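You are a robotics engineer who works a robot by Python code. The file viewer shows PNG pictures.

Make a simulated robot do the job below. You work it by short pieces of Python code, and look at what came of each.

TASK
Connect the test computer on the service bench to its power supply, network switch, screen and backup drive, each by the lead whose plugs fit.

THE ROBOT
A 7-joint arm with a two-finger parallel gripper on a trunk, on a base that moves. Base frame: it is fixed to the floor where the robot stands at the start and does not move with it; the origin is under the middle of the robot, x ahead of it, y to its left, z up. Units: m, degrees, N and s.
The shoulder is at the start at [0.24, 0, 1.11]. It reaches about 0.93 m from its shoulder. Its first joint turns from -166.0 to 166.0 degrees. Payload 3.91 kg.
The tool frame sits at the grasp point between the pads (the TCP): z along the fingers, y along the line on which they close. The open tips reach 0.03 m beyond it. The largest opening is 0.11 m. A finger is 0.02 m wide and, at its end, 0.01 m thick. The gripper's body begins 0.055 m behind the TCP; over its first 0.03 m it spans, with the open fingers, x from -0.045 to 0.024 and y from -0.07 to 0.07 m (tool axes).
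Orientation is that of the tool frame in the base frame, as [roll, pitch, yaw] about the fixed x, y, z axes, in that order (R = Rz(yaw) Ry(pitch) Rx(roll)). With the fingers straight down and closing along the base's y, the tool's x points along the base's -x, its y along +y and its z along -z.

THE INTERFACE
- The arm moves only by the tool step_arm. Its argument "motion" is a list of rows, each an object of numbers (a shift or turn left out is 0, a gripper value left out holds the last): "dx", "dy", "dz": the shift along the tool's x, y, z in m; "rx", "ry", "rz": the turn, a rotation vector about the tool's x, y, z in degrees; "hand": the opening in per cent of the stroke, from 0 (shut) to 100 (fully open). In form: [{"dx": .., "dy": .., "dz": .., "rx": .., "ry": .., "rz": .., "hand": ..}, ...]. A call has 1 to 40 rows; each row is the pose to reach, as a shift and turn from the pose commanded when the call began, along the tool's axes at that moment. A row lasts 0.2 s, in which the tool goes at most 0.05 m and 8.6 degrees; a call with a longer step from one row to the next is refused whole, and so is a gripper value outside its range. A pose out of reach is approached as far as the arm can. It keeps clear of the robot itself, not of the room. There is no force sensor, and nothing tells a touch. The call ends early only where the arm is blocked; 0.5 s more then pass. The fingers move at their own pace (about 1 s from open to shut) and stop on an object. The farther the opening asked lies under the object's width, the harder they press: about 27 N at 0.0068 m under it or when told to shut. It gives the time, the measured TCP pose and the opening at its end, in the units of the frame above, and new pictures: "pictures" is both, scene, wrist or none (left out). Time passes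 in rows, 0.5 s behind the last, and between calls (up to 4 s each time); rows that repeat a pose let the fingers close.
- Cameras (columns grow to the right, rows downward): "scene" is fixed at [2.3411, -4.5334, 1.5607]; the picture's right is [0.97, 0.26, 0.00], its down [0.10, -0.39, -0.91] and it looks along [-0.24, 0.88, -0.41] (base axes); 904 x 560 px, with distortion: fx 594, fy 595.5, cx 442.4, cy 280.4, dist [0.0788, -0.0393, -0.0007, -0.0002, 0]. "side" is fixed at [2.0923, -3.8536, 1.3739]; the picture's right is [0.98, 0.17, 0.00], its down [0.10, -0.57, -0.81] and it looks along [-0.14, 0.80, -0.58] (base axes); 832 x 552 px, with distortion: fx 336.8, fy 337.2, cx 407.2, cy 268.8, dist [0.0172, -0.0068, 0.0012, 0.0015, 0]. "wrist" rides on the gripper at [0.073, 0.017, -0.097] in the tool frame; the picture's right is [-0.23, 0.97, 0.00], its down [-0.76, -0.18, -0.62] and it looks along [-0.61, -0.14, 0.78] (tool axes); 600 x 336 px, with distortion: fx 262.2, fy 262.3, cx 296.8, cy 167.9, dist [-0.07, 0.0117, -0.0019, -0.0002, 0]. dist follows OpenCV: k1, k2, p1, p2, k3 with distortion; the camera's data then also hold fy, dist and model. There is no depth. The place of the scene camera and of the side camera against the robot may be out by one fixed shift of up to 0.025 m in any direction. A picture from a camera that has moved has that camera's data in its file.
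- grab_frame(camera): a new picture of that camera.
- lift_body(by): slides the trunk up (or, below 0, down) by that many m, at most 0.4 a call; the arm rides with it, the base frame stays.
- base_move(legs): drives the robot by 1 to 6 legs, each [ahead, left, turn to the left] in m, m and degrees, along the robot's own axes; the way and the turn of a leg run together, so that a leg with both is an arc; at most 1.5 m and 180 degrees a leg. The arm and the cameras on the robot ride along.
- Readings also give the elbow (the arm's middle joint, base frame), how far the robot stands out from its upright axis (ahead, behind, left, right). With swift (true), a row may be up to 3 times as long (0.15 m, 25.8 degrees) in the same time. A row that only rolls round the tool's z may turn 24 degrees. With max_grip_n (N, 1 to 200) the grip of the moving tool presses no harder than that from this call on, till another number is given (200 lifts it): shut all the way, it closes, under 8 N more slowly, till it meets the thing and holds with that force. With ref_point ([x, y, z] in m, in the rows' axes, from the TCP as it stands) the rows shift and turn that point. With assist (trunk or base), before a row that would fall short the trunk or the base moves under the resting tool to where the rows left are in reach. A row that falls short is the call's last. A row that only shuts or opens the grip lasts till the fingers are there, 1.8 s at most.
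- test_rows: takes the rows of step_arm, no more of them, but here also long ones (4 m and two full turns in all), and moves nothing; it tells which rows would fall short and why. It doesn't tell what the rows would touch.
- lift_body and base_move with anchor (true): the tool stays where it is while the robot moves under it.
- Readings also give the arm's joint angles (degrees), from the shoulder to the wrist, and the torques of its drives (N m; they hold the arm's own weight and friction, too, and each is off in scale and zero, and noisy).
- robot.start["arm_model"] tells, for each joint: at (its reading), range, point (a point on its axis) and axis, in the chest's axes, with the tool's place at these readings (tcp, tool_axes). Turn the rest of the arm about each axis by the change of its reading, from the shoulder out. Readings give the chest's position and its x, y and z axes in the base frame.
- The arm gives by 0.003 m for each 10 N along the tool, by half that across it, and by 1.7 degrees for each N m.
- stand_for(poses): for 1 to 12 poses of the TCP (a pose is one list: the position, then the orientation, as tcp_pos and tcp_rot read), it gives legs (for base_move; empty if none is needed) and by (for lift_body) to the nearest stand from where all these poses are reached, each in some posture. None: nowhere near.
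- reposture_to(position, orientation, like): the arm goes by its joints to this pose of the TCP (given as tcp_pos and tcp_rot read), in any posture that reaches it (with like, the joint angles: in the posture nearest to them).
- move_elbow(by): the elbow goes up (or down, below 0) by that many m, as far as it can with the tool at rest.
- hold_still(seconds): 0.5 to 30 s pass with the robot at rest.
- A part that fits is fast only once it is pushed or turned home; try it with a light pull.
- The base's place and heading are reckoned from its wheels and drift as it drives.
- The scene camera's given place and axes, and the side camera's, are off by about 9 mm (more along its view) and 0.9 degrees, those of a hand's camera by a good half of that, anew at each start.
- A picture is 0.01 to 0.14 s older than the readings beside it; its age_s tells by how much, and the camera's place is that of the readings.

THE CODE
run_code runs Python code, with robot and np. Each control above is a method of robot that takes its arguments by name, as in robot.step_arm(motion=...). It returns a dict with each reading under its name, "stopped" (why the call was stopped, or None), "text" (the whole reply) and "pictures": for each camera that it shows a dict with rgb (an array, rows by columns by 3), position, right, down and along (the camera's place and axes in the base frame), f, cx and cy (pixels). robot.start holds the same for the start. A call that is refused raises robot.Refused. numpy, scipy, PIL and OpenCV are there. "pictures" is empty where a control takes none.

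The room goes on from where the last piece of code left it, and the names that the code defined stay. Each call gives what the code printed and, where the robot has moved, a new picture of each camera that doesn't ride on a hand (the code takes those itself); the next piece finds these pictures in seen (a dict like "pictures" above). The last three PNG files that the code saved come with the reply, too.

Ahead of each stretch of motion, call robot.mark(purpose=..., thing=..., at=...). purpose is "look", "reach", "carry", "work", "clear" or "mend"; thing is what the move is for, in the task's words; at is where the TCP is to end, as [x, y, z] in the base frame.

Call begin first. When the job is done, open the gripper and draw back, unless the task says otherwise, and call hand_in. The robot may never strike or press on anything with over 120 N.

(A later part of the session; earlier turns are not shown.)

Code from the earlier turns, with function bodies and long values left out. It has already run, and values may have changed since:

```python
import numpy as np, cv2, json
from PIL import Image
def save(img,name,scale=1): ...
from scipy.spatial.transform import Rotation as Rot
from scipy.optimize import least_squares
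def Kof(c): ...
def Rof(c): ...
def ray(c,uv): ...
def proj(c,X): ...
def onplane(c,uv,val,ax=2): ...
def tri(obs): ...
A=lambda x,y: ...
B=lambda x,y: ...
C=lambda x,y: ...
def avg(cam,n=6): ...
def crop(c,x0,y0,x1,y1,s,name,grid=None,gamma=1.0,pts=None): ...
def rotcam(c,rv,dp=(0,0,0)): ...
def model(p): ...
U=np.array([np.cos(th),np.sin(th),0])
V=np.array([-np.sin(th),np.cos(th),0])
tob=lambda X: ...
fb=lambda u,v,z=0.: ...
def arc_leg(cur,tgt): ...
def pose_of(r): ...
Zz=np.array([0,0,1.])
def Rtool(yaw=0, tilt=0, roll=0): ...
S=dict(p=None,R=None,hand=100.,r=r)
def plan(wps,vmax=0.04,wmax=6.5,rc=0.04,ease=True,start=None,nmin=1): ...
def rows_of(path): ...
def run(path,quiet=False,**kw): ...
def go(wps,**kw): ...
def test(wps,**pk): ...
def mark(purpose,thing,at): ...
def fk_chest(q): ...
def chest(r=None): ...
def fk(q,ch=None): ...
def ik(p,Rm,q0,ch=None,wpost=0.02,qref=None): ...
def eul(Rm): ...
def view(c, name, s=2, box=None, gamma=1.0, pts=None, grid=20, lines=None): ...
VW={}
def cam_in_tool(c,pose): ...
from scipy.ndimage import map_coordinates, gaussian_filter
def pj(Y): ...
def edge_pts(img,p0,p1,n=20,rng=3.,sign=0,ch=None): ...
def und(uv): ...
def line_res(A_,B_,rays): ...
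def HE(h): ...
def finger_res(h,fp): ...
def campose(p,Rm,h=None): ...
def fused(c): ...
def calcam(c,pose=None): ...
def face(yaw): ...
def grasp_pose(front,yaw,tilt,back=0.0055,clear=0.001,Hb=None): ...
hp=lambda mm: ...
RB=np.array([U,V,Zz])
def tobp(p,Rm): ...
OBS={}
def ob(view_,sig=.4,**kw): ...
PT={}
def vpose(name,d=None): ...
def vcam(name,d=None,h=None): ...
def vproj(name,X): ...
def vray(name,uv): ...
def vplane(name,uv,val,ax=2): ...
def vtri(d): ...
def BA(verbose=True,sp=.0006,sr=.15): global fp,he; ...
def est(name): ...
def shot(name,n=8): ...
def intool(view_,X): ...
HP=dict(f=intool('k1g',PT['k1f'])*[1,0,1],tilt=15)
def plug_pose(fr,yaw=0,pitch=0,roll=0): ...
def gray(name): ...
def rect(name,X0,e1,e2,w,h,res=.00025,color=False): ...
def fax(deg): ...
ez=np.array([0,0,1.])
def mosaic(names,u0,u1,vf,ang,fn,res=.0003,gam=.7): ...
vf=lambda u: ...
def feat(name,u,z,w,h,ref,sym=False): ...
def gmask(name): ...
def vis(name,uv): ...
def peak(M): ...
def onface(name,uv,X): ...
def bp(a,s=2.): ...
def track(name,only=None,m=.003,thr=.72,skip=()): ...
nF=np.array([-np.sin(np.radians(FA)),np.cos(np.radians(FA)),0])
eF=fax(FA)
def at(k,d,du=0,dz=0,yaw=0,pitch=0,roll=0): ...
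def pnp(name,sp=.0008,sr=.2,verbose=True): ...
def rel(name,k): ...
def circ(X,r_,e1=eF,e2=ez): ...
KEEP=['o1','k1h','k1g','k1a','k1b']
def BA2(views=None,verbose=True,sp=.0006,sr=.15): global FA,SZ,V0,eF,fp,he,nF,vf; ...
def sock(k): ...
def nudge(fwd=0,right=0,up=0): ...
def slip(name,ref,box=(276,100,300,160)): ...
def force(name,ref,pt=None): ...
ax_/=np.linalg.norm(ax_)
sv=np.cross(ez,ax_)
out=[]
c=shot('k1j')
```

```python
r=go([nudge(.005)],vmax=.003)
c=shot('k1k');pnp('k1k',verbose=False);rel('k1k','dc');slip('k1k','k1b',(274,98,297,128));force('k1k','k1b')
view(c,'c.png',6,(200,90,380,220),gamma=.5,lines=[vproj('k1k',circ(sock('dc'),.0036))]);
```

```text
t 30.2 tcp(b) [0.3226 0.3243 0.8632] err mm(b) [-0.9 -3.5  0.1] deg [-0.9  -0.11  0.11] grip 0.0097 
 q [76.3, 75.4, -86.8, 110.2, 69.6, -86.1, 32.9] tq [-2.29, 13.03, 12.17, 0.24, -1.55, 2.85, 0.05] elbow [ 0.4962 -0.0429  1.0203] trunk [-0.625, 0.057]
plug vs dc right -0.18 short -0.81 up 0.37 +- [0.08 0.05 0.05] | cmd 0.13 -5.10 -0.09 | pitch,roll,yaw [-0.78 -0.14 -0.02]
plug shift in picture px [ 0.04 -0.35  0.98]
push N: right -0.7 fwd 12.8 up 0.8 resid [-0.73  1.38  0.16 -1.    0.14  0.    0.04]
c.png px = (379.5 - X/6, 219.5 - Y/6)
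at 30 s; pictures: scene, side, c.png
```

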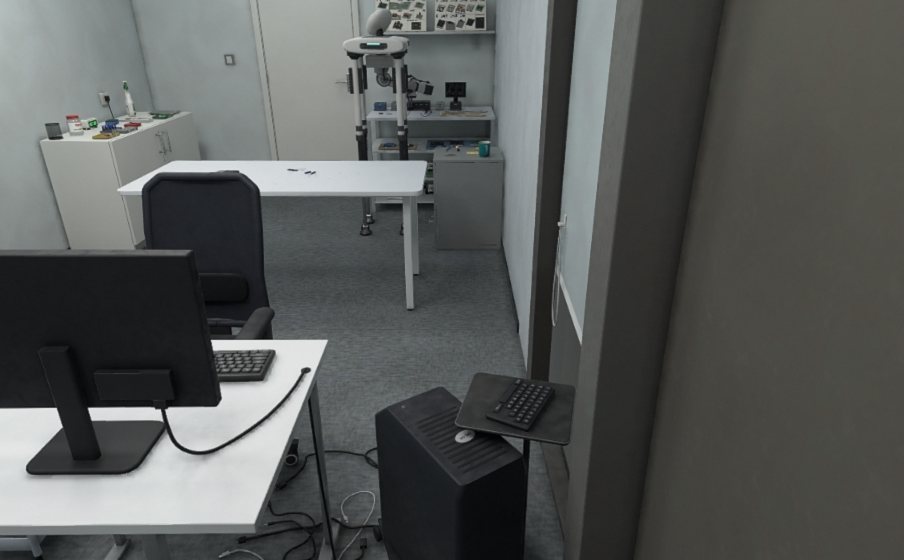

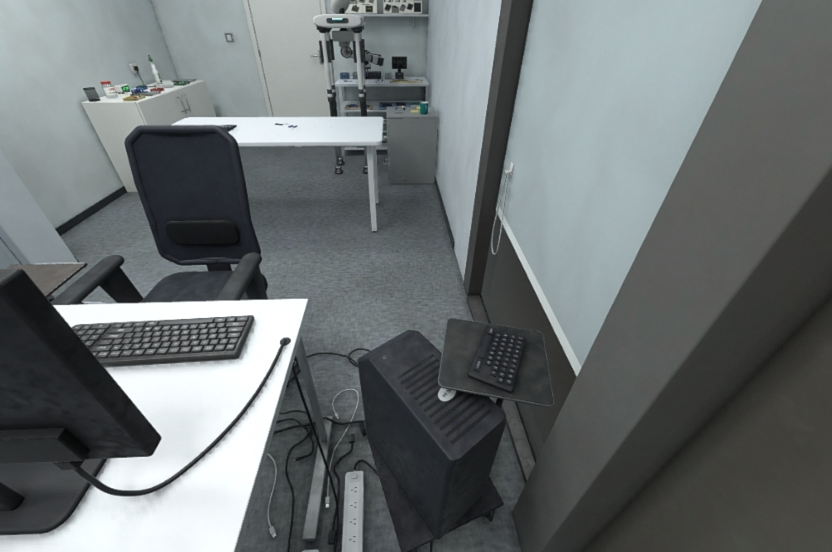

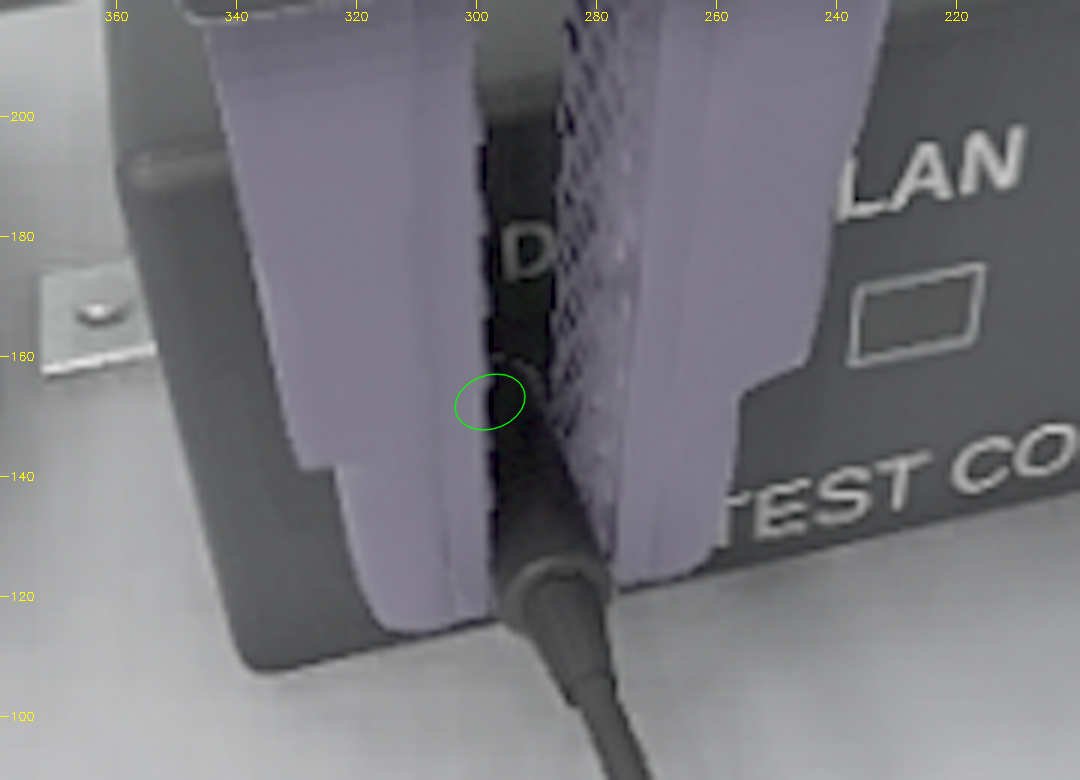

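```python
r=go([nudge(.002)],vmax=.003,quiet=True)
c=shot('k1l');pnp('k1l',verbose=False);rel('k1l','dc');slip('k1l','k1b',(274,98,297,128));force('k1l','k1b')
r=go([nudge(-.0077)],vmax=.004,quiet=True)
c=shot('k1m');pnp('k1m',verbose=False);rel('k1m','dc');slip('k1m','k1b',(274,98,297,128));force('k1m','k1b')
view(c,'c.png',2.5,gamma=.7);
```

```text
plug vs dc right -0.18 short -0.81 up 0.38 +- [0.08 0.05 0.05] | cmd 0.13 -7.10 -0.09 | pitch,roll,yaw [-0.96  0.03  0.03]
plug shift in picture px [ 0.01 -0.42  0.98]
push N: right -2.2 fwd 19.9 up 0.2 resid [ 0.27  1.52  0.11 -1.16  0.21  0.07  0.05]
plug vs dc right -0.20 short -0.77 up 0.33 +- [0.08 0.05 0.05] | cmd 0.13 0.60 -0.09 | pitch,roll,yaw [-0.03 -0.12 -0.04]
plug shift in picture px [-0.03 -0.4   0.97]
push N: right -0.5 fwd -1.5 up 1.0 resid [-0.39  0.59 -0.06 -0.16  0.03 -0.    0.08]
c.png px = (599.5 - X/2.5, 335.5 - Y/2.5)
at 32 s; pictures: scene, side, c.png
```

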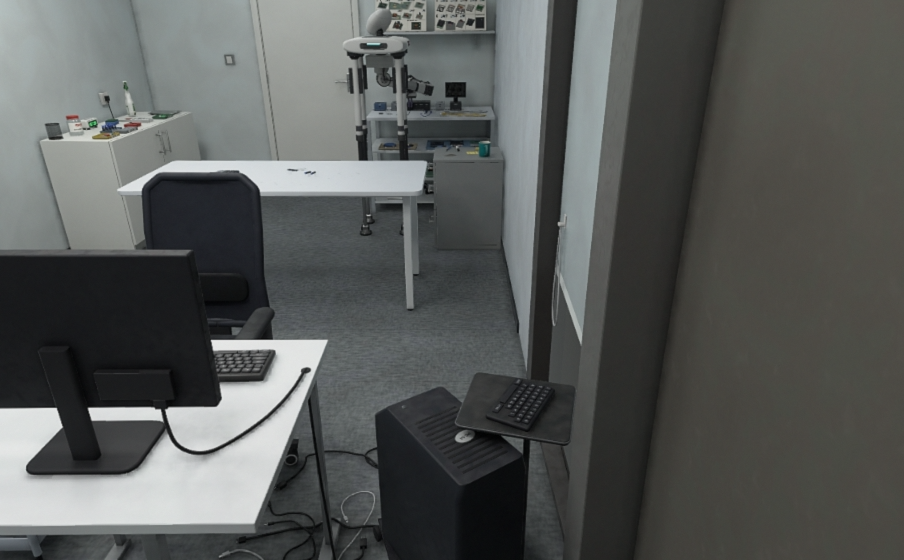

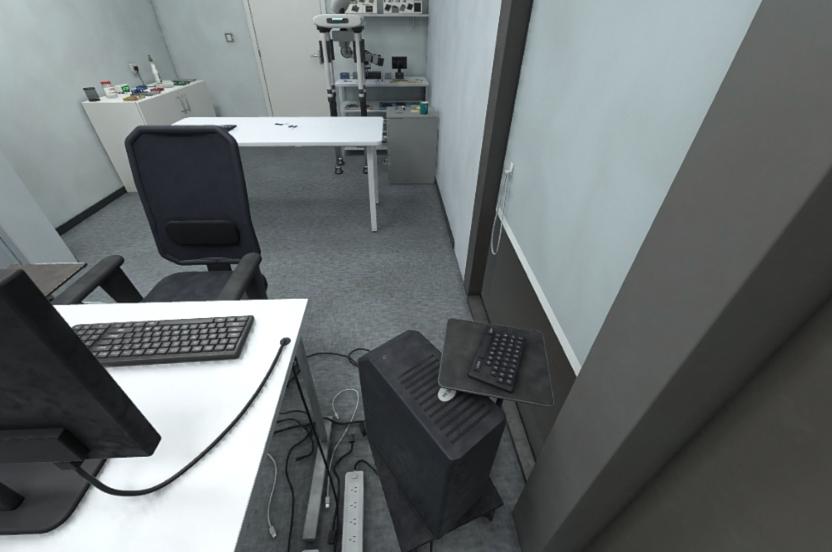

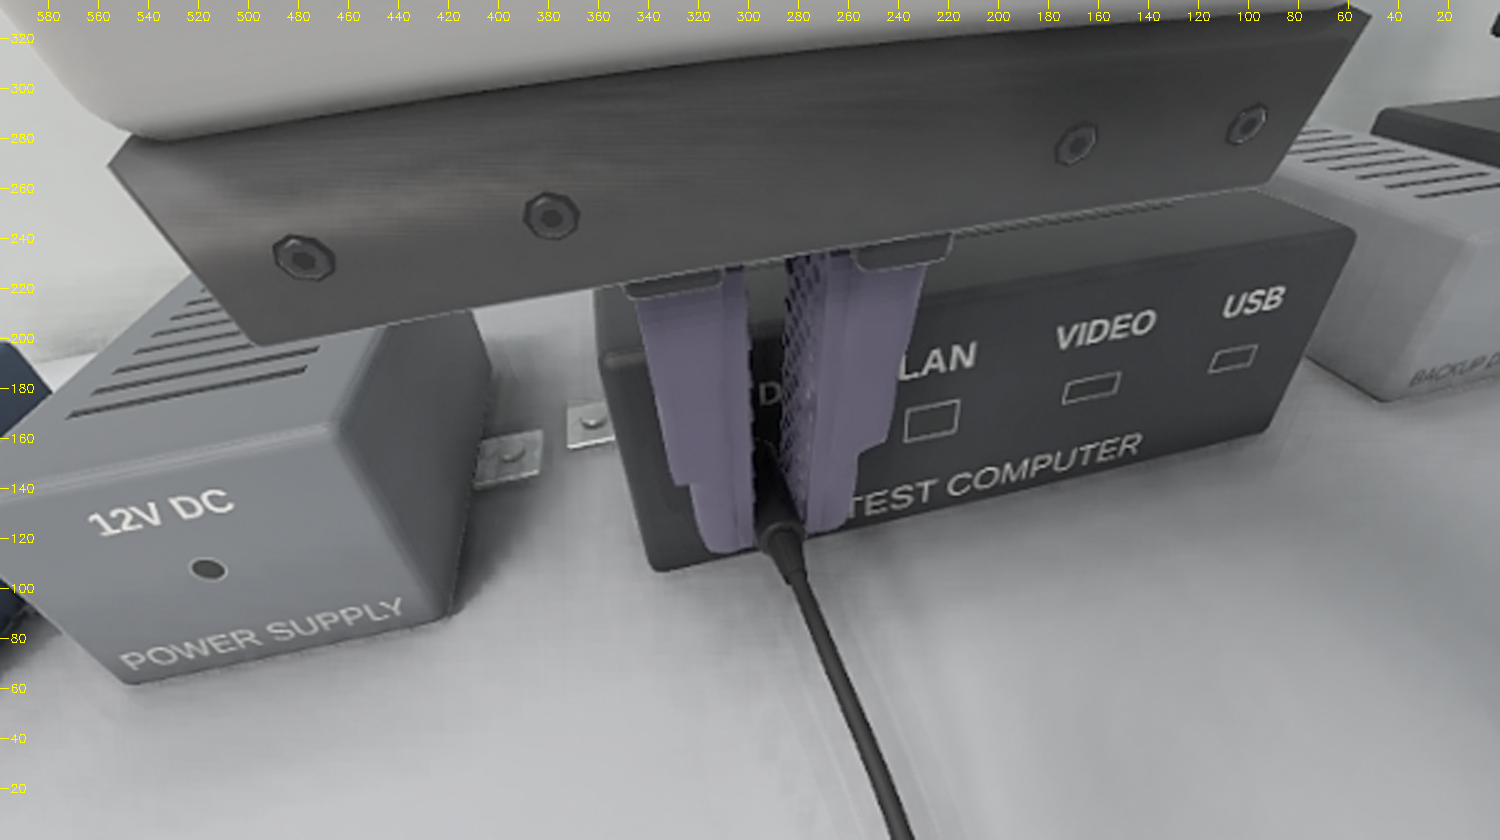

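```python
s2=avg('scene',10);s3=avg('side',10)
crop(s2,360,85,500,125,10,'a.png',10);crop(s3,328,60,436,92,13,'b.png',10)
```

```text
at 32 s; pictures: a.png, b.png
```

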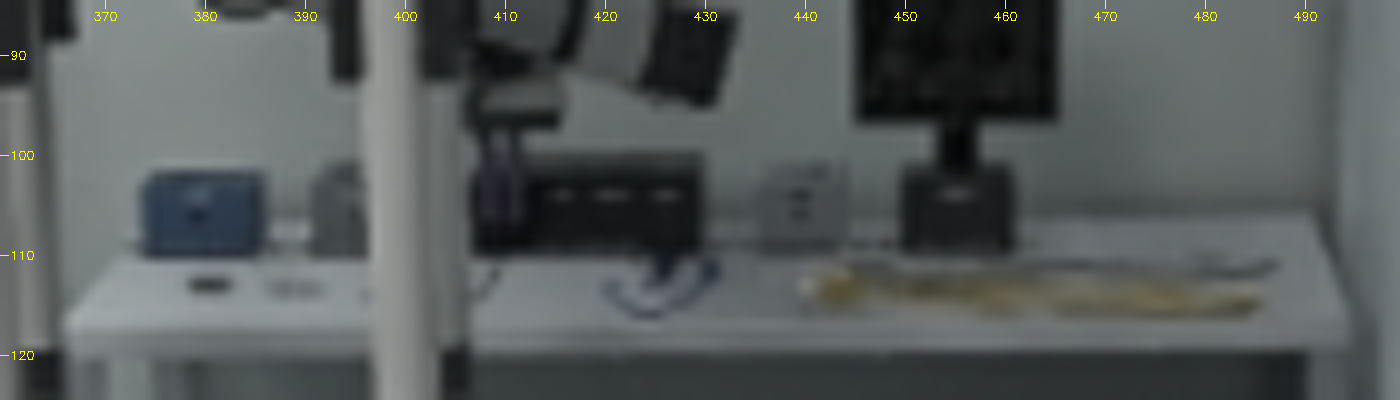

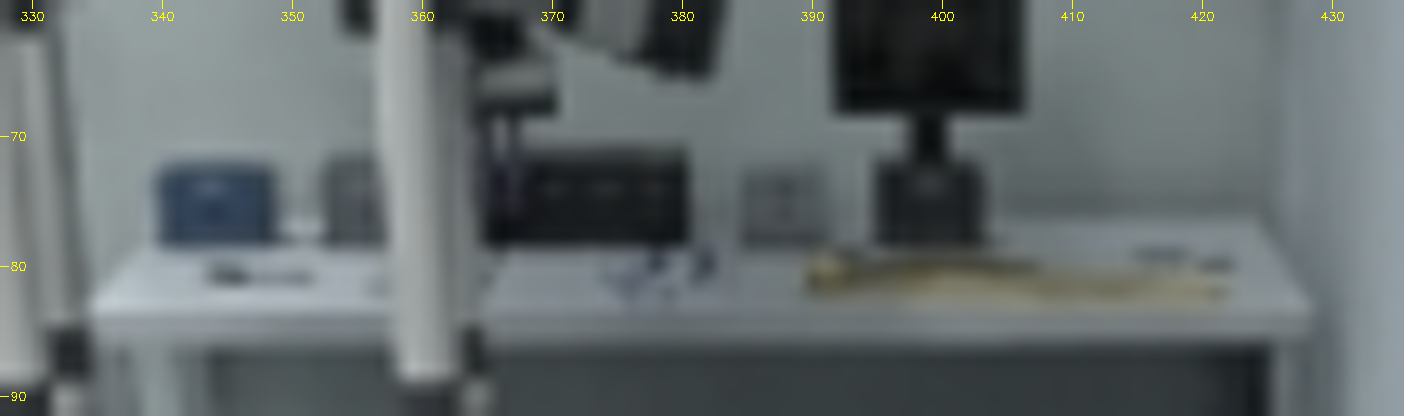

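```python
HOME=dict(dc=np.array([-.18,-.8,.35]))
pg,Rg=grasp_pose(fb(*PT['k2f'][:2]),89,15,clear=.0012)
ph=pg-Rg[:,2]*0.055
p1=S['p']-S['R'][:,2]*.05-V*.008
mark('clear','black power lead, first plug',p1)
r=run([(S['p'],S['R'],hp(34))],quiet=True)
mark('reach','black power lead, second plug',pg)
r=go([(p1,S['R'],None,.03),(ph+Zz*.02+U*.04+V*.02,Rtool(75,15)),(ph,Rg)])
c=shot('k2h');pnp('k2h');view(c,'c.png',2.5,gamma=.8,pts=vproj('k2h',[PT[k] for k in('k2f','k2r')]));
```

```text
t 36.7 tcp(b) [0.1091 0.1695 0.8874] err mm(b) [ 0.7 -0.7  1. ] deg [ 0.   -0.   -0.16] grip 0.0335 
 q [68.7, 75.6, -88.3, 136.0, 86.6, -87.5, -21.1] tq [0.32, 8.27, 7.52, 1.94, 0.07, 0.32, 0.14] elbow [0.4773 0.0015 1.0175] trunk [-0.625, 0.057]
k2h 6 ['sw_S', 'sw_lab', 'sw_t0', 'sw_t1', 'sw_t2', 'sw_t3'] 
  rms px 0.03 d [-0.2 -0.3  0.2] [0.01 0.01 0.05]
c.png px = (599.5 - X/2.5, 335.5 - Y/2.5)
at 37 s; pictures: scene, side, c.png
```

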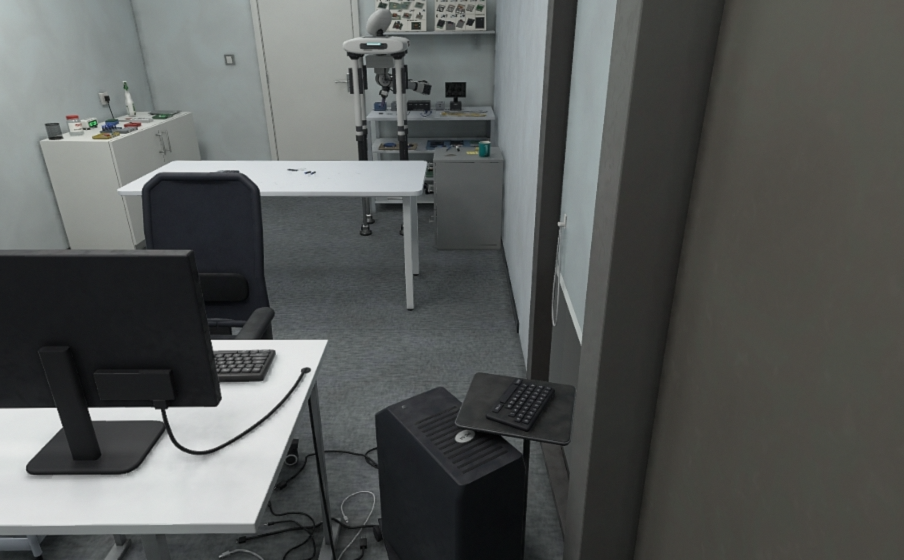

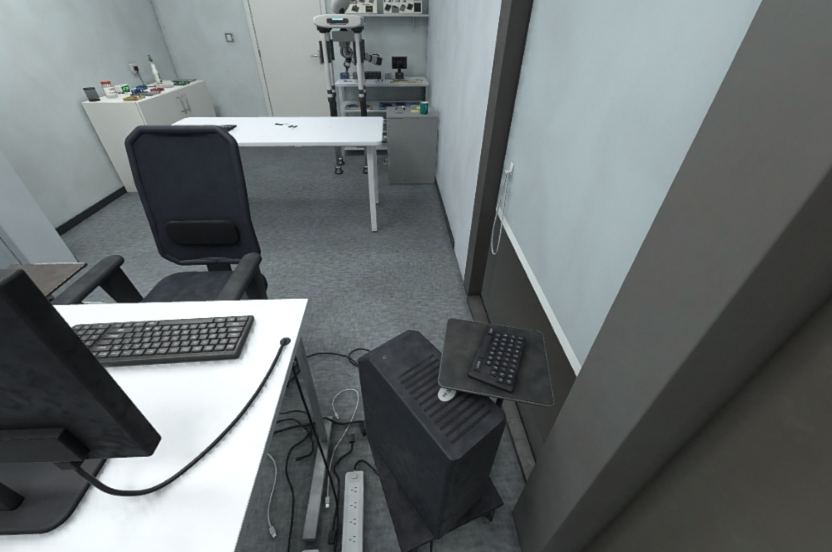

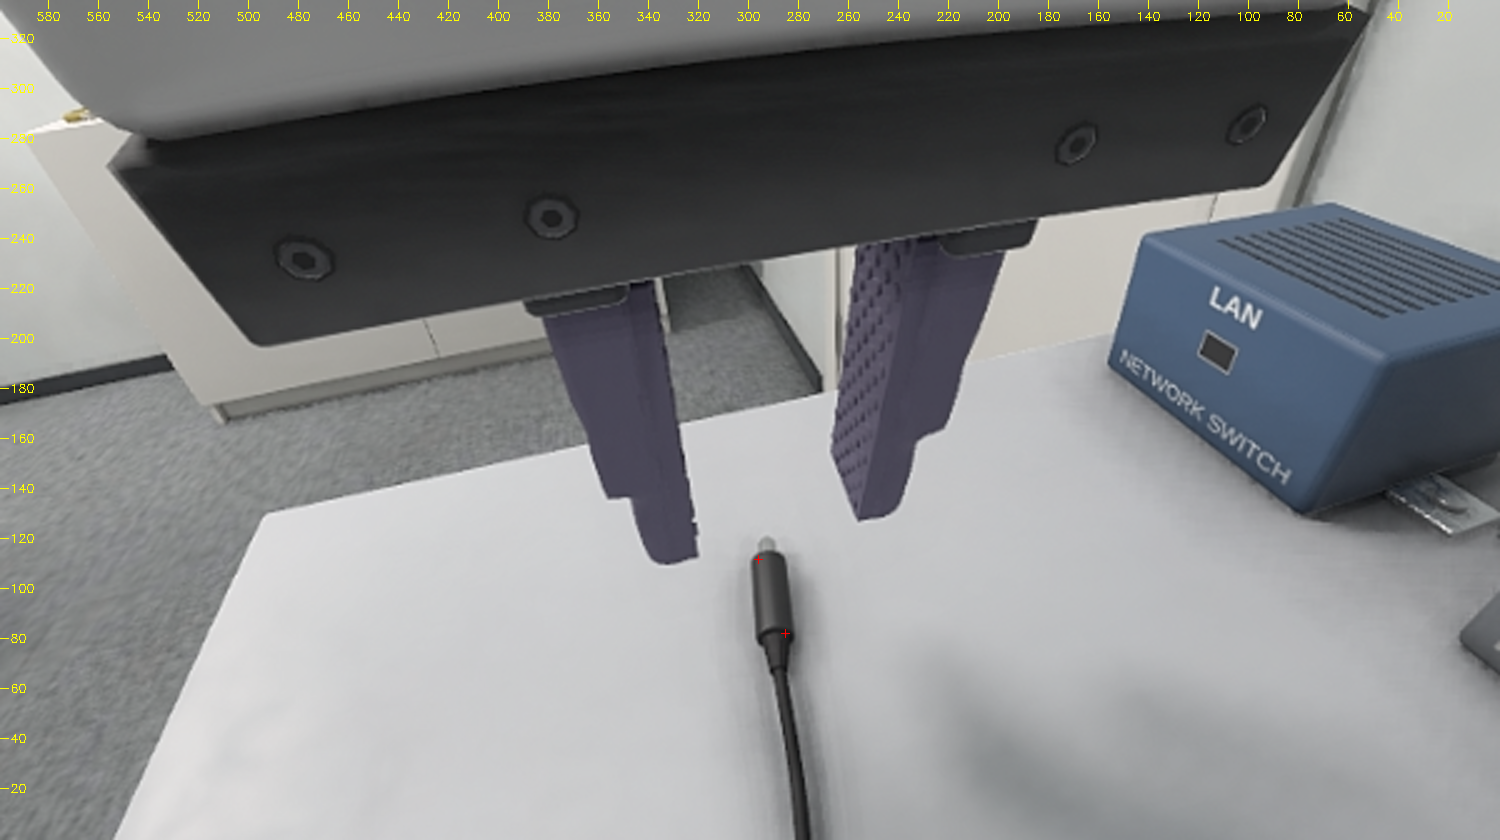

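```python
def pframe(yaw,pitch=0,roll=0):
    a=np.array([-np.sin(np.radians(yaw)),np.cos(np.radians(yaw)),0]);r_=np.cross(a,ez)
    M=np.column_stack([r_,a,ez])   # plug axes: right, along nose, up
    return M@Rot.from_euler('xy',[pitch,roll],degrees=True).as_matrix()
def cyl(r_,y0,y1,n=32,fil=.0005):
    an=np.linspace(0,2*np.pi,n,endpoint=False)
    return np.vstack([np.c_[rr*np.cos(an),np.full(n,y),rr*np.sin(an)] for rr,y in((r_-fil,y0),(r_,y0+fil),(r_,y1-fil),(r_-fil,y1))])
def rbox(w_,h_,y0,y1,fil=.001):
    d=np.array([[np.cos(a)*np.cos(b),np.sin(a)*np.cos(b),np.sin(b)] for a in np.linspace(0,np.pi/2,4) for b in np.linspace(0,np.pi/2,4)])
    return np.vstack([np.array([sx*(w_/2-fil),(y1-fil) if sy>0 else (y0+fil),sz*(h_/2-fil)])+fil*d*[sx,sy,sz] for sx in(-1,1) for sy in(-1,1) for sz in(-1,1)])
def hull(name,pts):
    uv=vproj(name,pts);return uv[cv2.convexHull(uv.astype(np.float32),returnPoints=False)[:,0]]
def sdist(Hh,q):
    a=Hh;b=np.roll(Hh,-1,0);d=b-a;L=np.linalg.norm(d,axis=1);ok=L>1e-4;a,d,L=a[ok],d[ok],L[ok]
    n=np.c_[d[:,1],-d[:,0]]/L[:,None];n*=np.sign(((a-Hh.mean(0))*n).sum(1))[:,None]
    return ((q[:,None]-a[None])*n[None]).sum(2).max(1)
def hull_edges(name,Hh,rng=2.5,excl=(),step=1.,minc=4.,usemask=True):
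    im=VW[name]['rgb'].astype(float);P_=np.vstack([Hh,Hh[:1]]);s_=np.r_[0,np.cumsum(np.linalg.norm(np.diff(P_,axis=0),axis=1))]
    at_=lambda t:np.c_[np.interp(t%s_[-1],s_,P_[:,0]),np.interp(t%s_[-1],s_,P_[:,1])]
    t=np.arange(0,s_[-1],step);q=at_(t);d=at_(t+.7)-at_(t-.7);d/=np.linalg.norm(d,axis=1)[:,None];n=np.c_[d[:,1],-d[:,0]];n*=np.sign(((q-Hh.mean(0))*n).sum(1))[:,None]
    ss=np.arange(-rng-1,rng+1.01,.1);out=[];m=gmask(name)
    for qi,ni,di in zip(q,n,d):
        if any(sdist(E,qi[None])[0]<1.2 for E in excl): continue
        if not(3<qi[0]<596 and 3<qi[1]<332): continue
        if usemask and m[int(round(qi[1]+ni[1]*1.5)),int(round(qi[0]+ni[0]*1.5))]: continue
        pr=np.array([np.mean([map_coordinates(im[...,k],[qi[1]+ss*ni[1]+a*di[1],qi[0]+ss*ni[0]+a*di[0]],order=1,mode='nearest') for a in(-.5,.5)],0) for k in range(3)])
        g=gaussian_filter(pr,(0,4),order=(0,1),mode='nearest')*10;gm=np.linalg.norm(g,axis=0);gm[:10]=0;gm[-10:]=0;i=gm.argmax()
        if 10<i<len(ss)-11 and gm[i]>minc: out.append(qi+ss[i]*ni)
    return np.array(out)
def fit_shape(names,make,x0,sig,rngs=(3,2,1.2),usemask=True,verbose=True):
    """make(x,view)->(body points, [points of parts to leave out]) in bench coords"""
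    x=np.array(x0,float);x0=x.copy();sig=np.array(sig,float)
    for rg in rngs:
        E={}
        for v in names:
            b,ex=make(x,v);E[v]=hull_edges(v,hull(v,b),rg,[hull(v,e) for e in ex],usemask=usemask)
        f=lambda x:np.concatenate([sdist(hull(v,make(x,v)[0]),E[v])/.35 for v in names if len(E[v])]+[(x-x0)/sig])
        s=least_squares(lambda z:f(x0+z*sig),(x-x0)/sig,loss='cauchy',f_scale=1.,diff_step=None,method='trf');x=x0+s.x*sig
    if verbose: print('fit',x.round(2),'n',[len(E[v]) for v in names],'median px %.2f'%(np.median(np.abs(s.fun[:-len(x)]))*.35))
    return x,E
def mk_barrel(x,v=None):
    u,vv,z,yaw,pitch,D,L=x;M=pframe(yaw,pitch);o=np.array([u,vv,z])*1e-3;T=lambda P_:o+P_@M.T
    return T(cyl(D/2e3,-L*1e-3,0)),[T(cyl(.0028,.003,.009)),T(cyl(.0038,-L*1e-3-.011,-L*1e-3))]
def showfit(v,make,x,E,fn,s=10,pad=18,gamma=.7):
    b,ex=make(x,v);Hh=hull(v,b);lo=Hh.min(0)-pad;hi=Hh.max(0)+pad
    return view(VW[v],fn,s,(*lo,*hi),gamma=gamma,grid=10,lines=[np.vstack([Hh,Hh[:1]])]+[(np.vstack([hull(v,e),hull(v,e)[:1]]),(255,160,0)) for e in ex],pts=E[v] if E and len(E[v]) else None)
xk1,E=fit_shape(['k1g','k1h','o1'],mk_barrel,[70.6,210.9,805.6,90.3,0,10.2,28.5],[3,3,3,5,.5,1,2])
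print('plug1 front in tool',intool('k1g',xk1[:3]*1e-3)*1e3)
a=vplane('k2h',(599.5-768/2.5,335.5-560/2.5),xk1[2]*1e-3);b=vplane('k2h',(599.5-776/2.5,335.5-637/2.5),xk1[2]*1e-3)
yw=lambda a,b:np.degrees(np.arctan2(-(a-b)[0],(a-b)[1]))
xk2,E=fit_shape(['k2h'],mk_barrel,[a[0]*1e3,a[1]*1e3,xk1[2],yw(a,b),0,*xk1[5:]],[3,3,.1,5,.3,.1,.3])
showfit('k2h',mk_barrel,xk2,E,'a.png',12);
```

```text
fit [ 71.2  210.71 805.38  90.61   0.02  10.6   28.03] n [89, 73, 46] median px 0.10
plug1 front in tool [-14.4736   0.1039  32.542 ]
fit [ 72.88 173.56 805.38  79.22  -0.03  10.76  27.94] n [74] median px 0.10
a.png px = (316.5 - X/12, 132.5 - Y/12)
at 37 s; pictures: a.png
```

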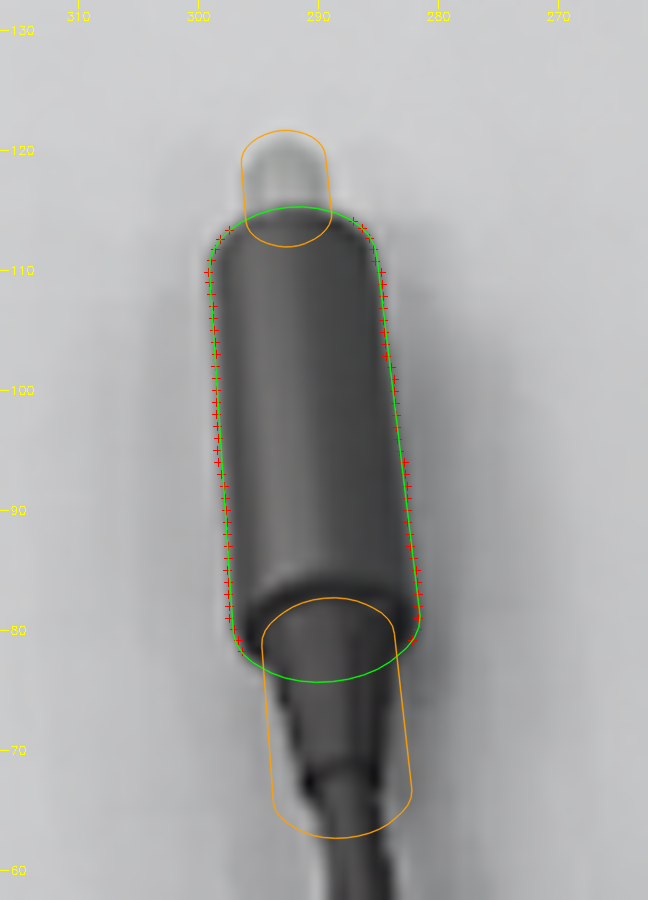

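```python
H=.8002
pg,Rg=grasp_pose(fb(xk2[0]*1e-3,xk2[1]*1e-3),xk2[3],15,back=.005,clear=.0014)
mark('reach','black power lead, second plug',pg)
r=go([(pg-Rg[:,2]*.02,Rg,hp(34)),(pg,Rg,hp(34),.02)],vmax=.025)
c=shot('k2g');pnp('k2g')
xk2,E=fit_shape(['k2g','k2h'],mk_barrel,xk2,[1,1,.3,2,.3,.2,.3])
print(intool('k2g',xk2[:3]*1e-3)*1e3)
r=run([(S['p'],S['R'],0.)],quiet=True);print(r['grip_width'])
c=shot('k2c');slip('k2c','k1c',(274,98,297,128))
Image.fromarray(np.hstack([view(VW[v],None,7,(250,85,340,185),gamma=.6,grid=10) for v in('k1c','k2c')])).save('a.png')
```

```text
t 38.1 tcp(b) [0.0943 0.1682 0.8323] err mm(b) [-0.6 -1.2 -0.9] deg [-0.17  0.13  0.17] grip 0.0335 
 q [68.9, 71.2, -97.8, 135.9, 74.4, -83.5, -11.1] tq [0.25, 8.48, 7.71, 2.75, 0.01, 0.24, -0.02] elbow [ 0.4672 -0.0061  0.9909] trunk [-0.625, 0.057]
k2g 3 ['sw_t1', 'sw_t2', 'sw_t3'] 
  rms px 0.05 d [ 0.1  0.1 -0.1] [-0.02 -0.03 -0.02]
fit [ 70.56 173.97 803.07  79.26   0.1   10.9   28.3 ] n [89, 75] median px 0.10
[-16.3633  -1.1529  34.8502]
0.0097
plug shift in picture px [-0.55  0.95  0.94]
None px = (339.5 - X/7, 184.5 - Y/7)
None px = (339.5 - X/7, 184.5 - Y/7)
at 39 s; pictures: scene, side, a.png
```

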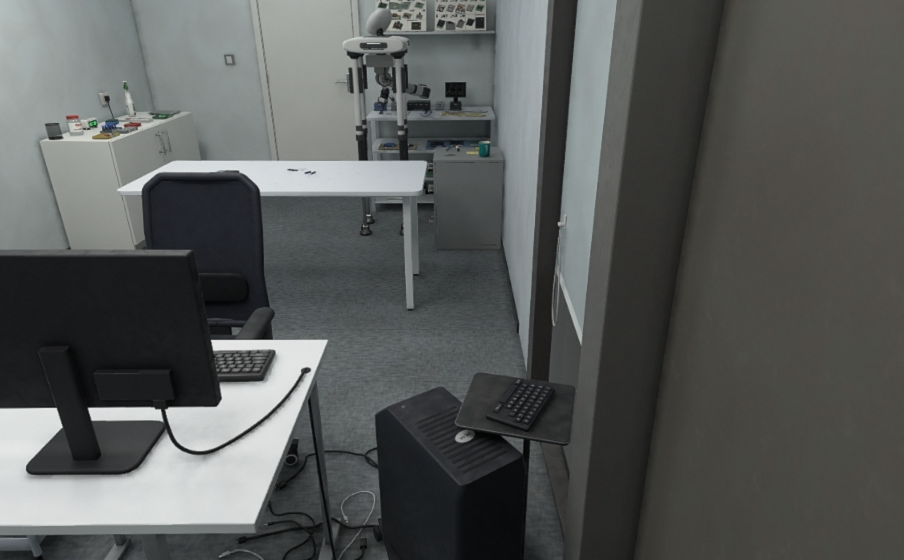

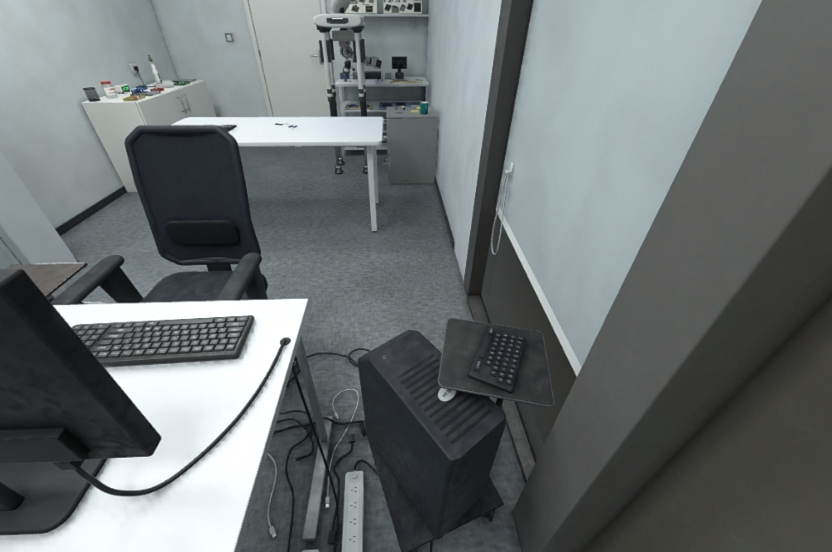

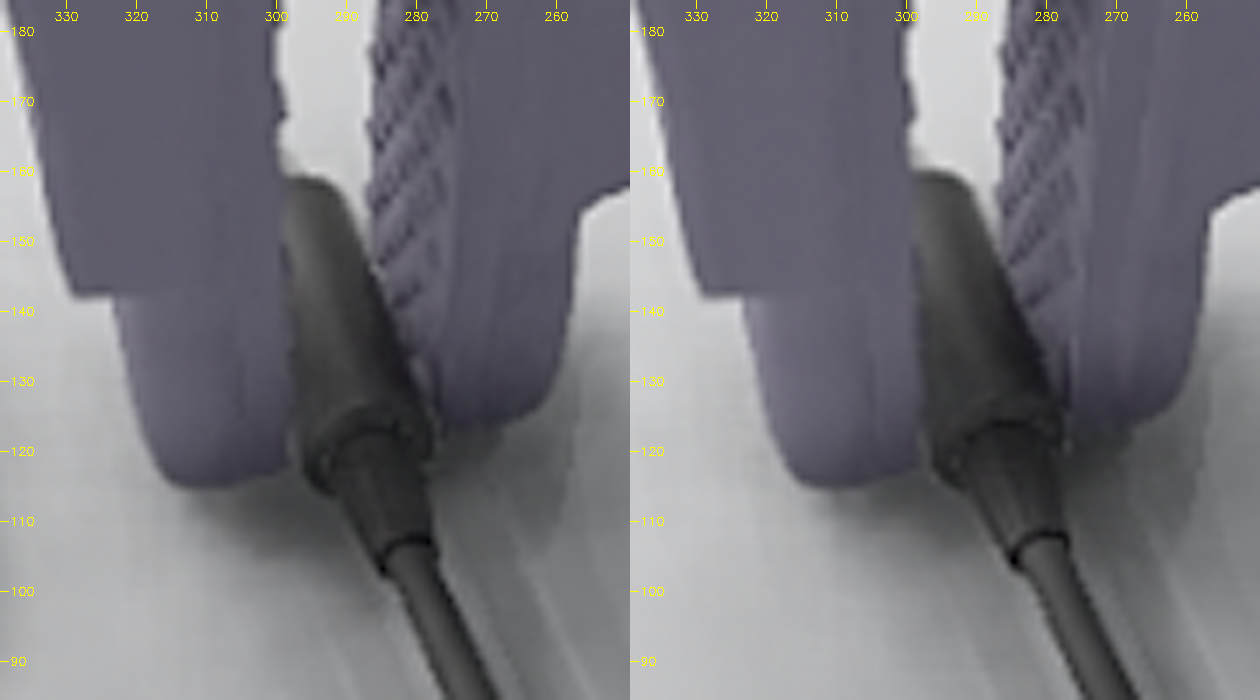

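```python
est('k2g');est('k2h')
xk2,E=fit_shape(['k2g'],mk_barrel,[72.9,173.6,805.38,79.2,0,10.6,28.03],[2,2,.01,2,.01,.1,.1])
f2=intool('k2g',xk2[:3]*1e-3);print(f2*1e3)
HP=dict(f=np.array([f2[0],.0001,f2[2]]),tilt=15)
OFF=dict(du=-.0001,dz=.00035)
mark('carry','black power lead, second plug, to the power supply socket',at('ps',0)[0])
wp=[(S['p']+Zz*.03+U*.005,S['R'],0,.025),plug_pose((.15,.24,.85),30),at('ps',.045,dz=.004),(*at('ps',.0145,**OFF),0,.02)]
r=go(wp,vmax=.03)
c=shot('k2b');pnp('k2b');rel('k2b','ps');slip('k2b','k2c',(274,98,297,128))
view(c,'c.png',2.5,gamma=.7,lines=[vproj('k2b',circ(sock('ps'),.0036))]);
```

```text
k2g read [-0.6 -1.2 -0.9] [-0.17  0.13  0.17]
    k2g cam [-0.1 -2.4 -0.8] [-0.03  0.06  0.05]
    k2g fk [-0.2  0.3 -0.9] [-0.17  0.01  0.14]
    k2h read [ 0.7 -0.7  1. ] [ 0.   -0.   -0.16]
    k2h cam [ 0.6 -1.3  0.6] [ 0.09 -0.02 -0.15]
    k2h fk [ 0.  -0.2  0.8] [-0.07  0.01 -0.03]
fit [ 72.76 173.1  805.38  79.19   0.    10.63  28.05] n [90] median px 0.09
[-14.7132  -0.7053  32.0204]
t 42.6 tcp(b) [0.1964 0.3069 0.8633] err mm(b) [-0.9 -0.2  0.2] deg [ 0.2  -0.19  0.15] grip 0.0098 
 q [65.8, 70.9, -86.8, 119.7, 62.6, -92.6, 50.6] tq [0.76, 10.26, 8.65, 2.32, -0.28, 0.27, 0.09] elbow [0.458  0.0169 0.9971] trunk [-0.625, 0.057]
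k2b 15 ['sw_S', 'sw_lab', 'sw_t0', 'sw_t1', 'sw_t2', 'sw_t3', 'pc_Slan', 'pc_Svid', 'pc_labdc1', 'pc_lablan', 'pc_labvid0', 'pc_labvid1', 'pc_t1', 'pc_t2', 'pc_t3'] 
  rms px 0.06 d [-0.4  0.5  0.3] [ 0.02 -0.04  0.02]
plug vs ps right -0.78 short 14.54 up 1.11 +- [0.16 0.07 0.07] | cmd -0.10 14.50 0.35 | pitch,roll,yaw [ 0.19 -0.22  0.1 ]
plug shift in picture px None
c.png px = (599.5 - X/2.5, 335.5 - Y/2.5)
at 43 s; pictures: scene, side, c.png
```

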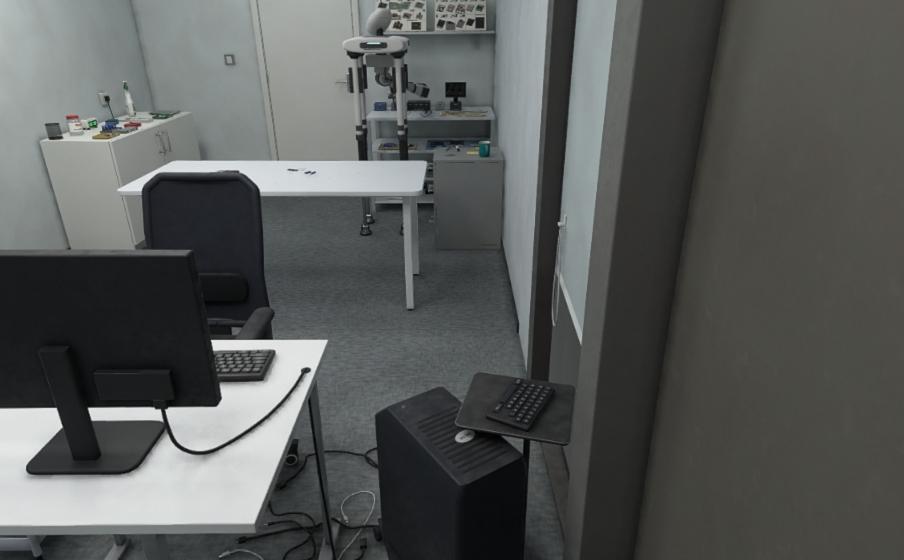

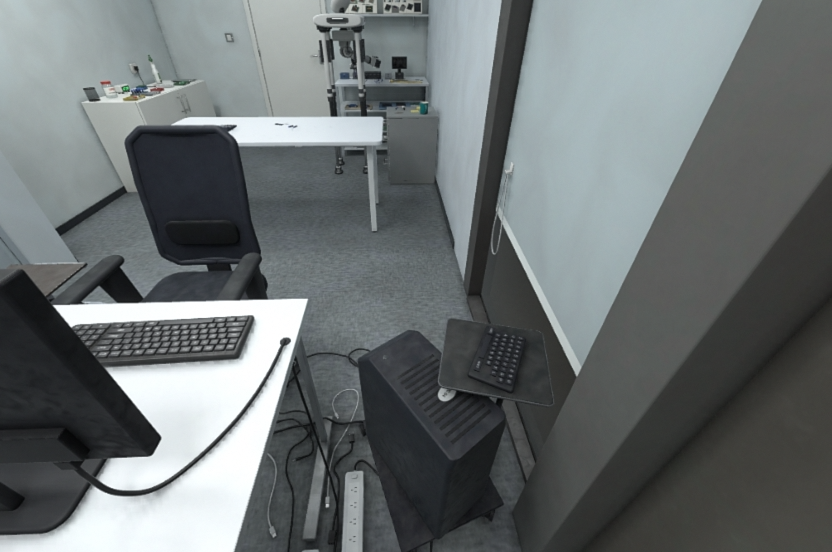

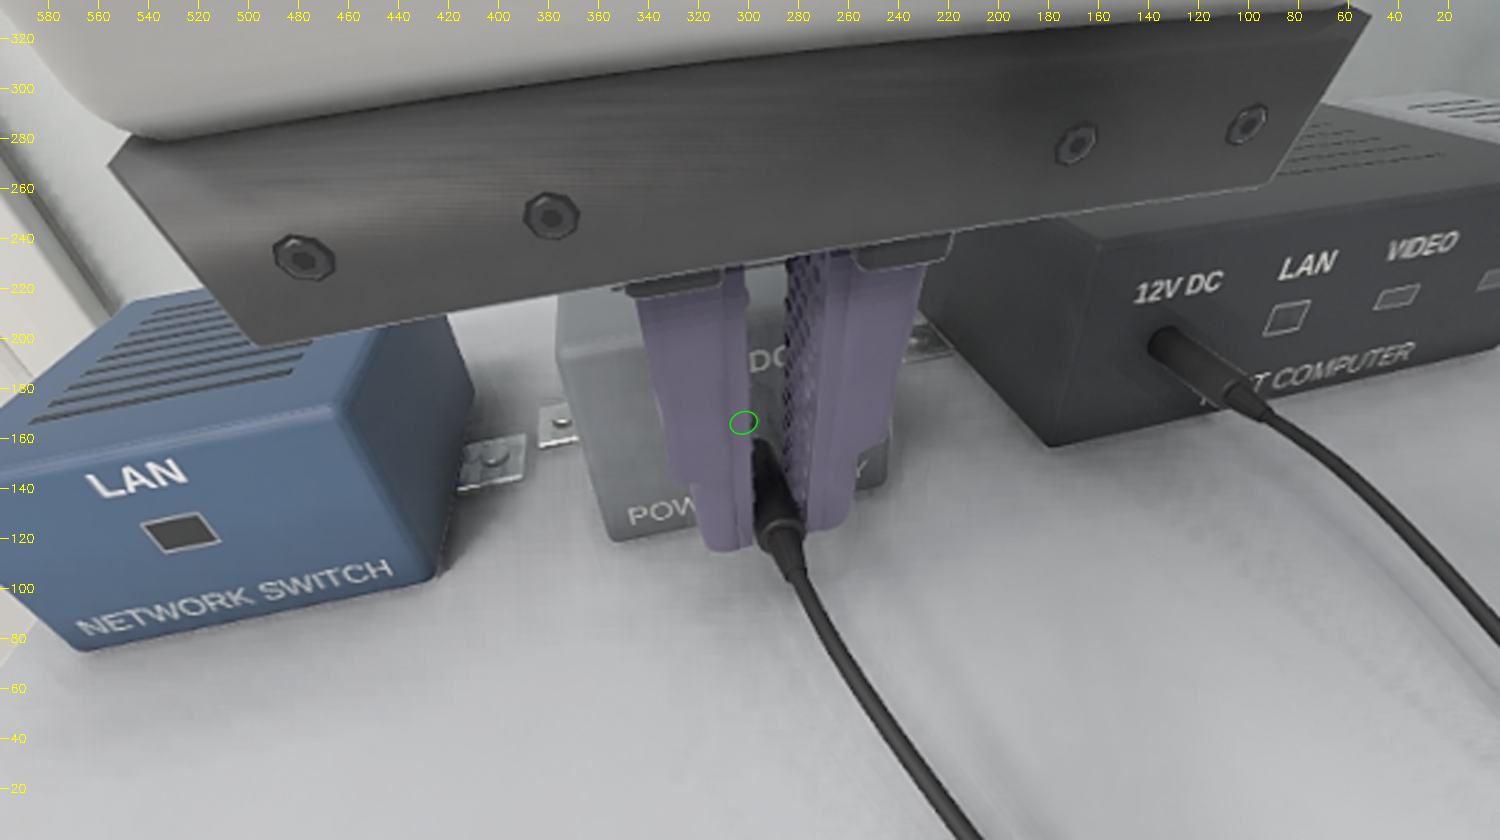

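```python
KEEP+=['k1m','k2h','k2b']
VW['k2b']['skip']=('pc_t0','pc_t1','pc_Sdc')
for k in VW['k2b']['skip']: OBS[k].pop('k2b',None)
BA2()
rel('k2b','ps');slip('k2b','k1b',(274,98,297,128))
Image.fromarray(np.hstack([view(VW[v],None,7,(260,85,330,185),gamma=.5,grid=10,lines=[vproj(v,circ(sock('ps'),.0032))] if v=='k2b' else None) for v in('k1b','k2c','k2b')])).save('a.png')
```

```text
he mm [1.4  2.28 0.37] deg [-0.59 -0.01  0.65] fp [ 9.57 30.13  0.93] V0 342.7 FA 0.60 SZ 835.44 off [ 0.02 -0.07 -0.01  0.05  0.  ] cost 22.2
  o1 21 rms 0.19 worst sw_vBL 0.51 d mm [-0.1  0.1 -0. ] deg [-0.01  0.08 -0.06]
  k1h 16 rms 0.13 worst sw_vFR 0.30 d mm [ 0.3 -0.4 -0.2] deg [-0.06 -0.04  0.09]
  k1g 12 rms 0.10 worst sw_vBL 0.19 d mm [-0.1  0.1 -0.1] deg [ 0.02 -0.   -0.  ]
  k1a 30 rms 0.24 worst sw_vFR 1.10 d mm [ 0.1 -0.1 -0.1] deg [ 0.04  0.07 -0.04]
  k1b 14 rms 0.04 worst bk_t0 0.08 d mm [ 0.3 -0.1 -0.3] deg [-0.02 -0.06 -0.05]
  k1m 15 rms 0.05 worst ps_S 0.10 d mm [-0.3  0.3  0.5] deg [-0.02 -0.03 -0.04]
  k2h 6 rms 0.02 worst sw_t3 0.04 d mm [-0.1 -0.3  0.1] deg [-0.01  0.01  0.03]
  k2b 14 rms 0.03 worst pc_Slan 0.06 d mm [-0.2  0.4  0.2] deg [ 0.03 -0.03  0.02]
{'sw_S': [57.1, 342.7, 835.4], 'ps_S': [197.1, 343.9, 835.5], 'pc_Sdc': [323.3, 345.5, 835.5], 'pc_Slan': [369.3, 345.9, 835.4], 'pc_Svid': [415.3, 346.4, 835.4], 'pc_Susb': [461.3, 346.9, 835.4]}
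plug vs ps right -0.78 short 14.43 up 1.12 +- [0.16 0.07 0.07] | cmd -0.33 14.26 0.53 | pitch,roll,yaw [ 0.2  -0.21  0.13]
plug shift in picture px [-0.02  0.81  0.99]
None px = (329.5 - X/7, 184.5 - Y/7)
None px = (329.5 - X/7, 184.5 - Y/7)
None px = (329.5 - X/7, 184.5 - Y/7)
at 43 s; pictures: a.png
```

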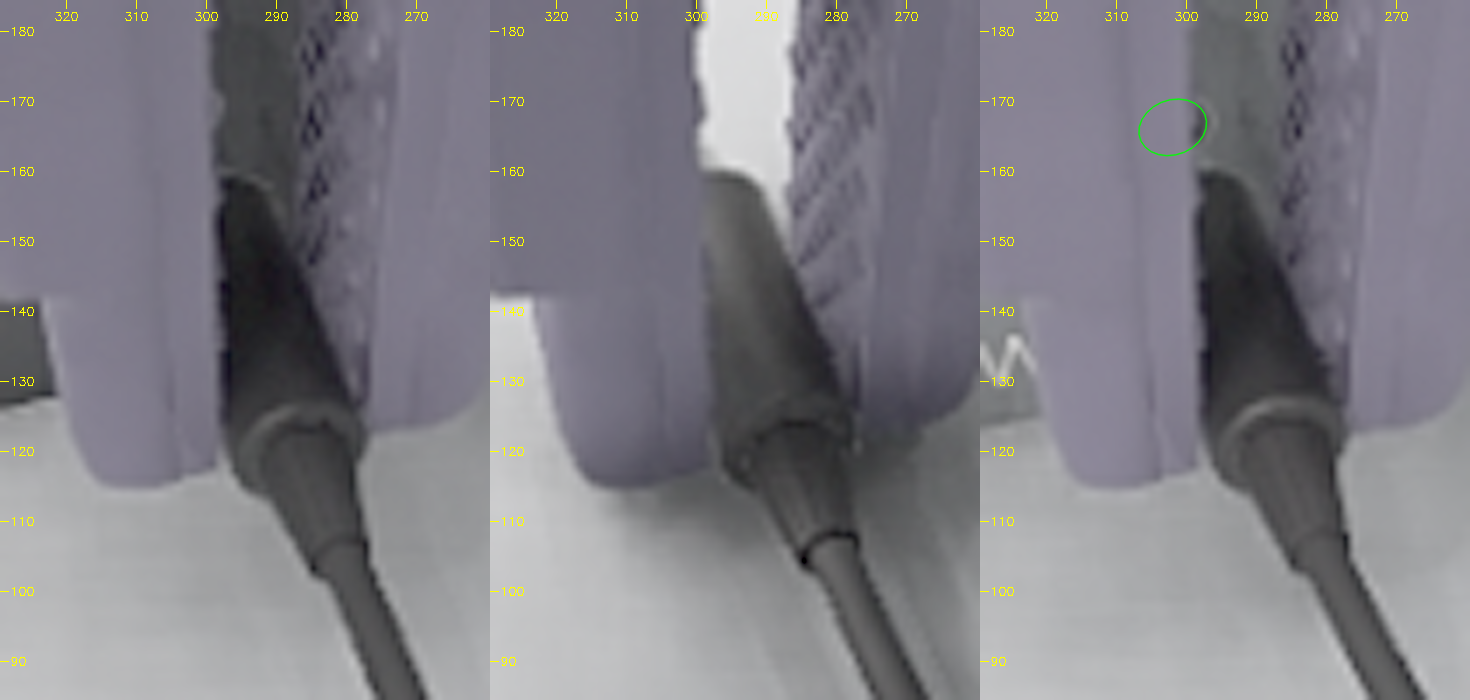

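```python
def press(k,ref,name,thing,over=.006,tgt=(-.00015,.0003),nose=.009,box=(274,98,297,128),vm=.004):
    e=rel(ref,k);dr,dz=tgt[0]-e[0],tgt[1]-e[2]
    mark('work',thing,at(k,0)[0])
    r=go([(*nudge(max(.0005,e[1]-nose-.002),dr,dz),None,.004),nudge(e[1]+over,dr,dz)],vmax=vm,quiet=True)
    c=shot(name);pnp(name,sp=.0015,sr=.3,verbose=False);e2=rel(name,k);slip(name,ref,box);force(name,ref);return e2
e=press('ps','k2b','k2i','black power lead, second plug, into the power supply socket')
```

```text
plug vs ps right -0.78 short 14.43 up 1.12 +- [0.16 0.07 0.07] | cmd -0.33 14.26 0.53 | pitch,roll,yaw [ 0.2  -0.21  0.13]
plug vs ps right 0.10 short -0.67 up 0.07 +- [0.15 0.06 0.06] | cmd 0.30 -6.17 -0.28 | pitch,roll,yaw [-0.45 -0.26  0.21]
plug shift in picture px [ 0.19 -0.09  0.98]
push N: right -2.9 fwd 13.4 up -0.7 resid [-0.38  0.69  0.31 -0.67  0.09 -0.   -0.09]
at 44 s; pictures: scene, side
```

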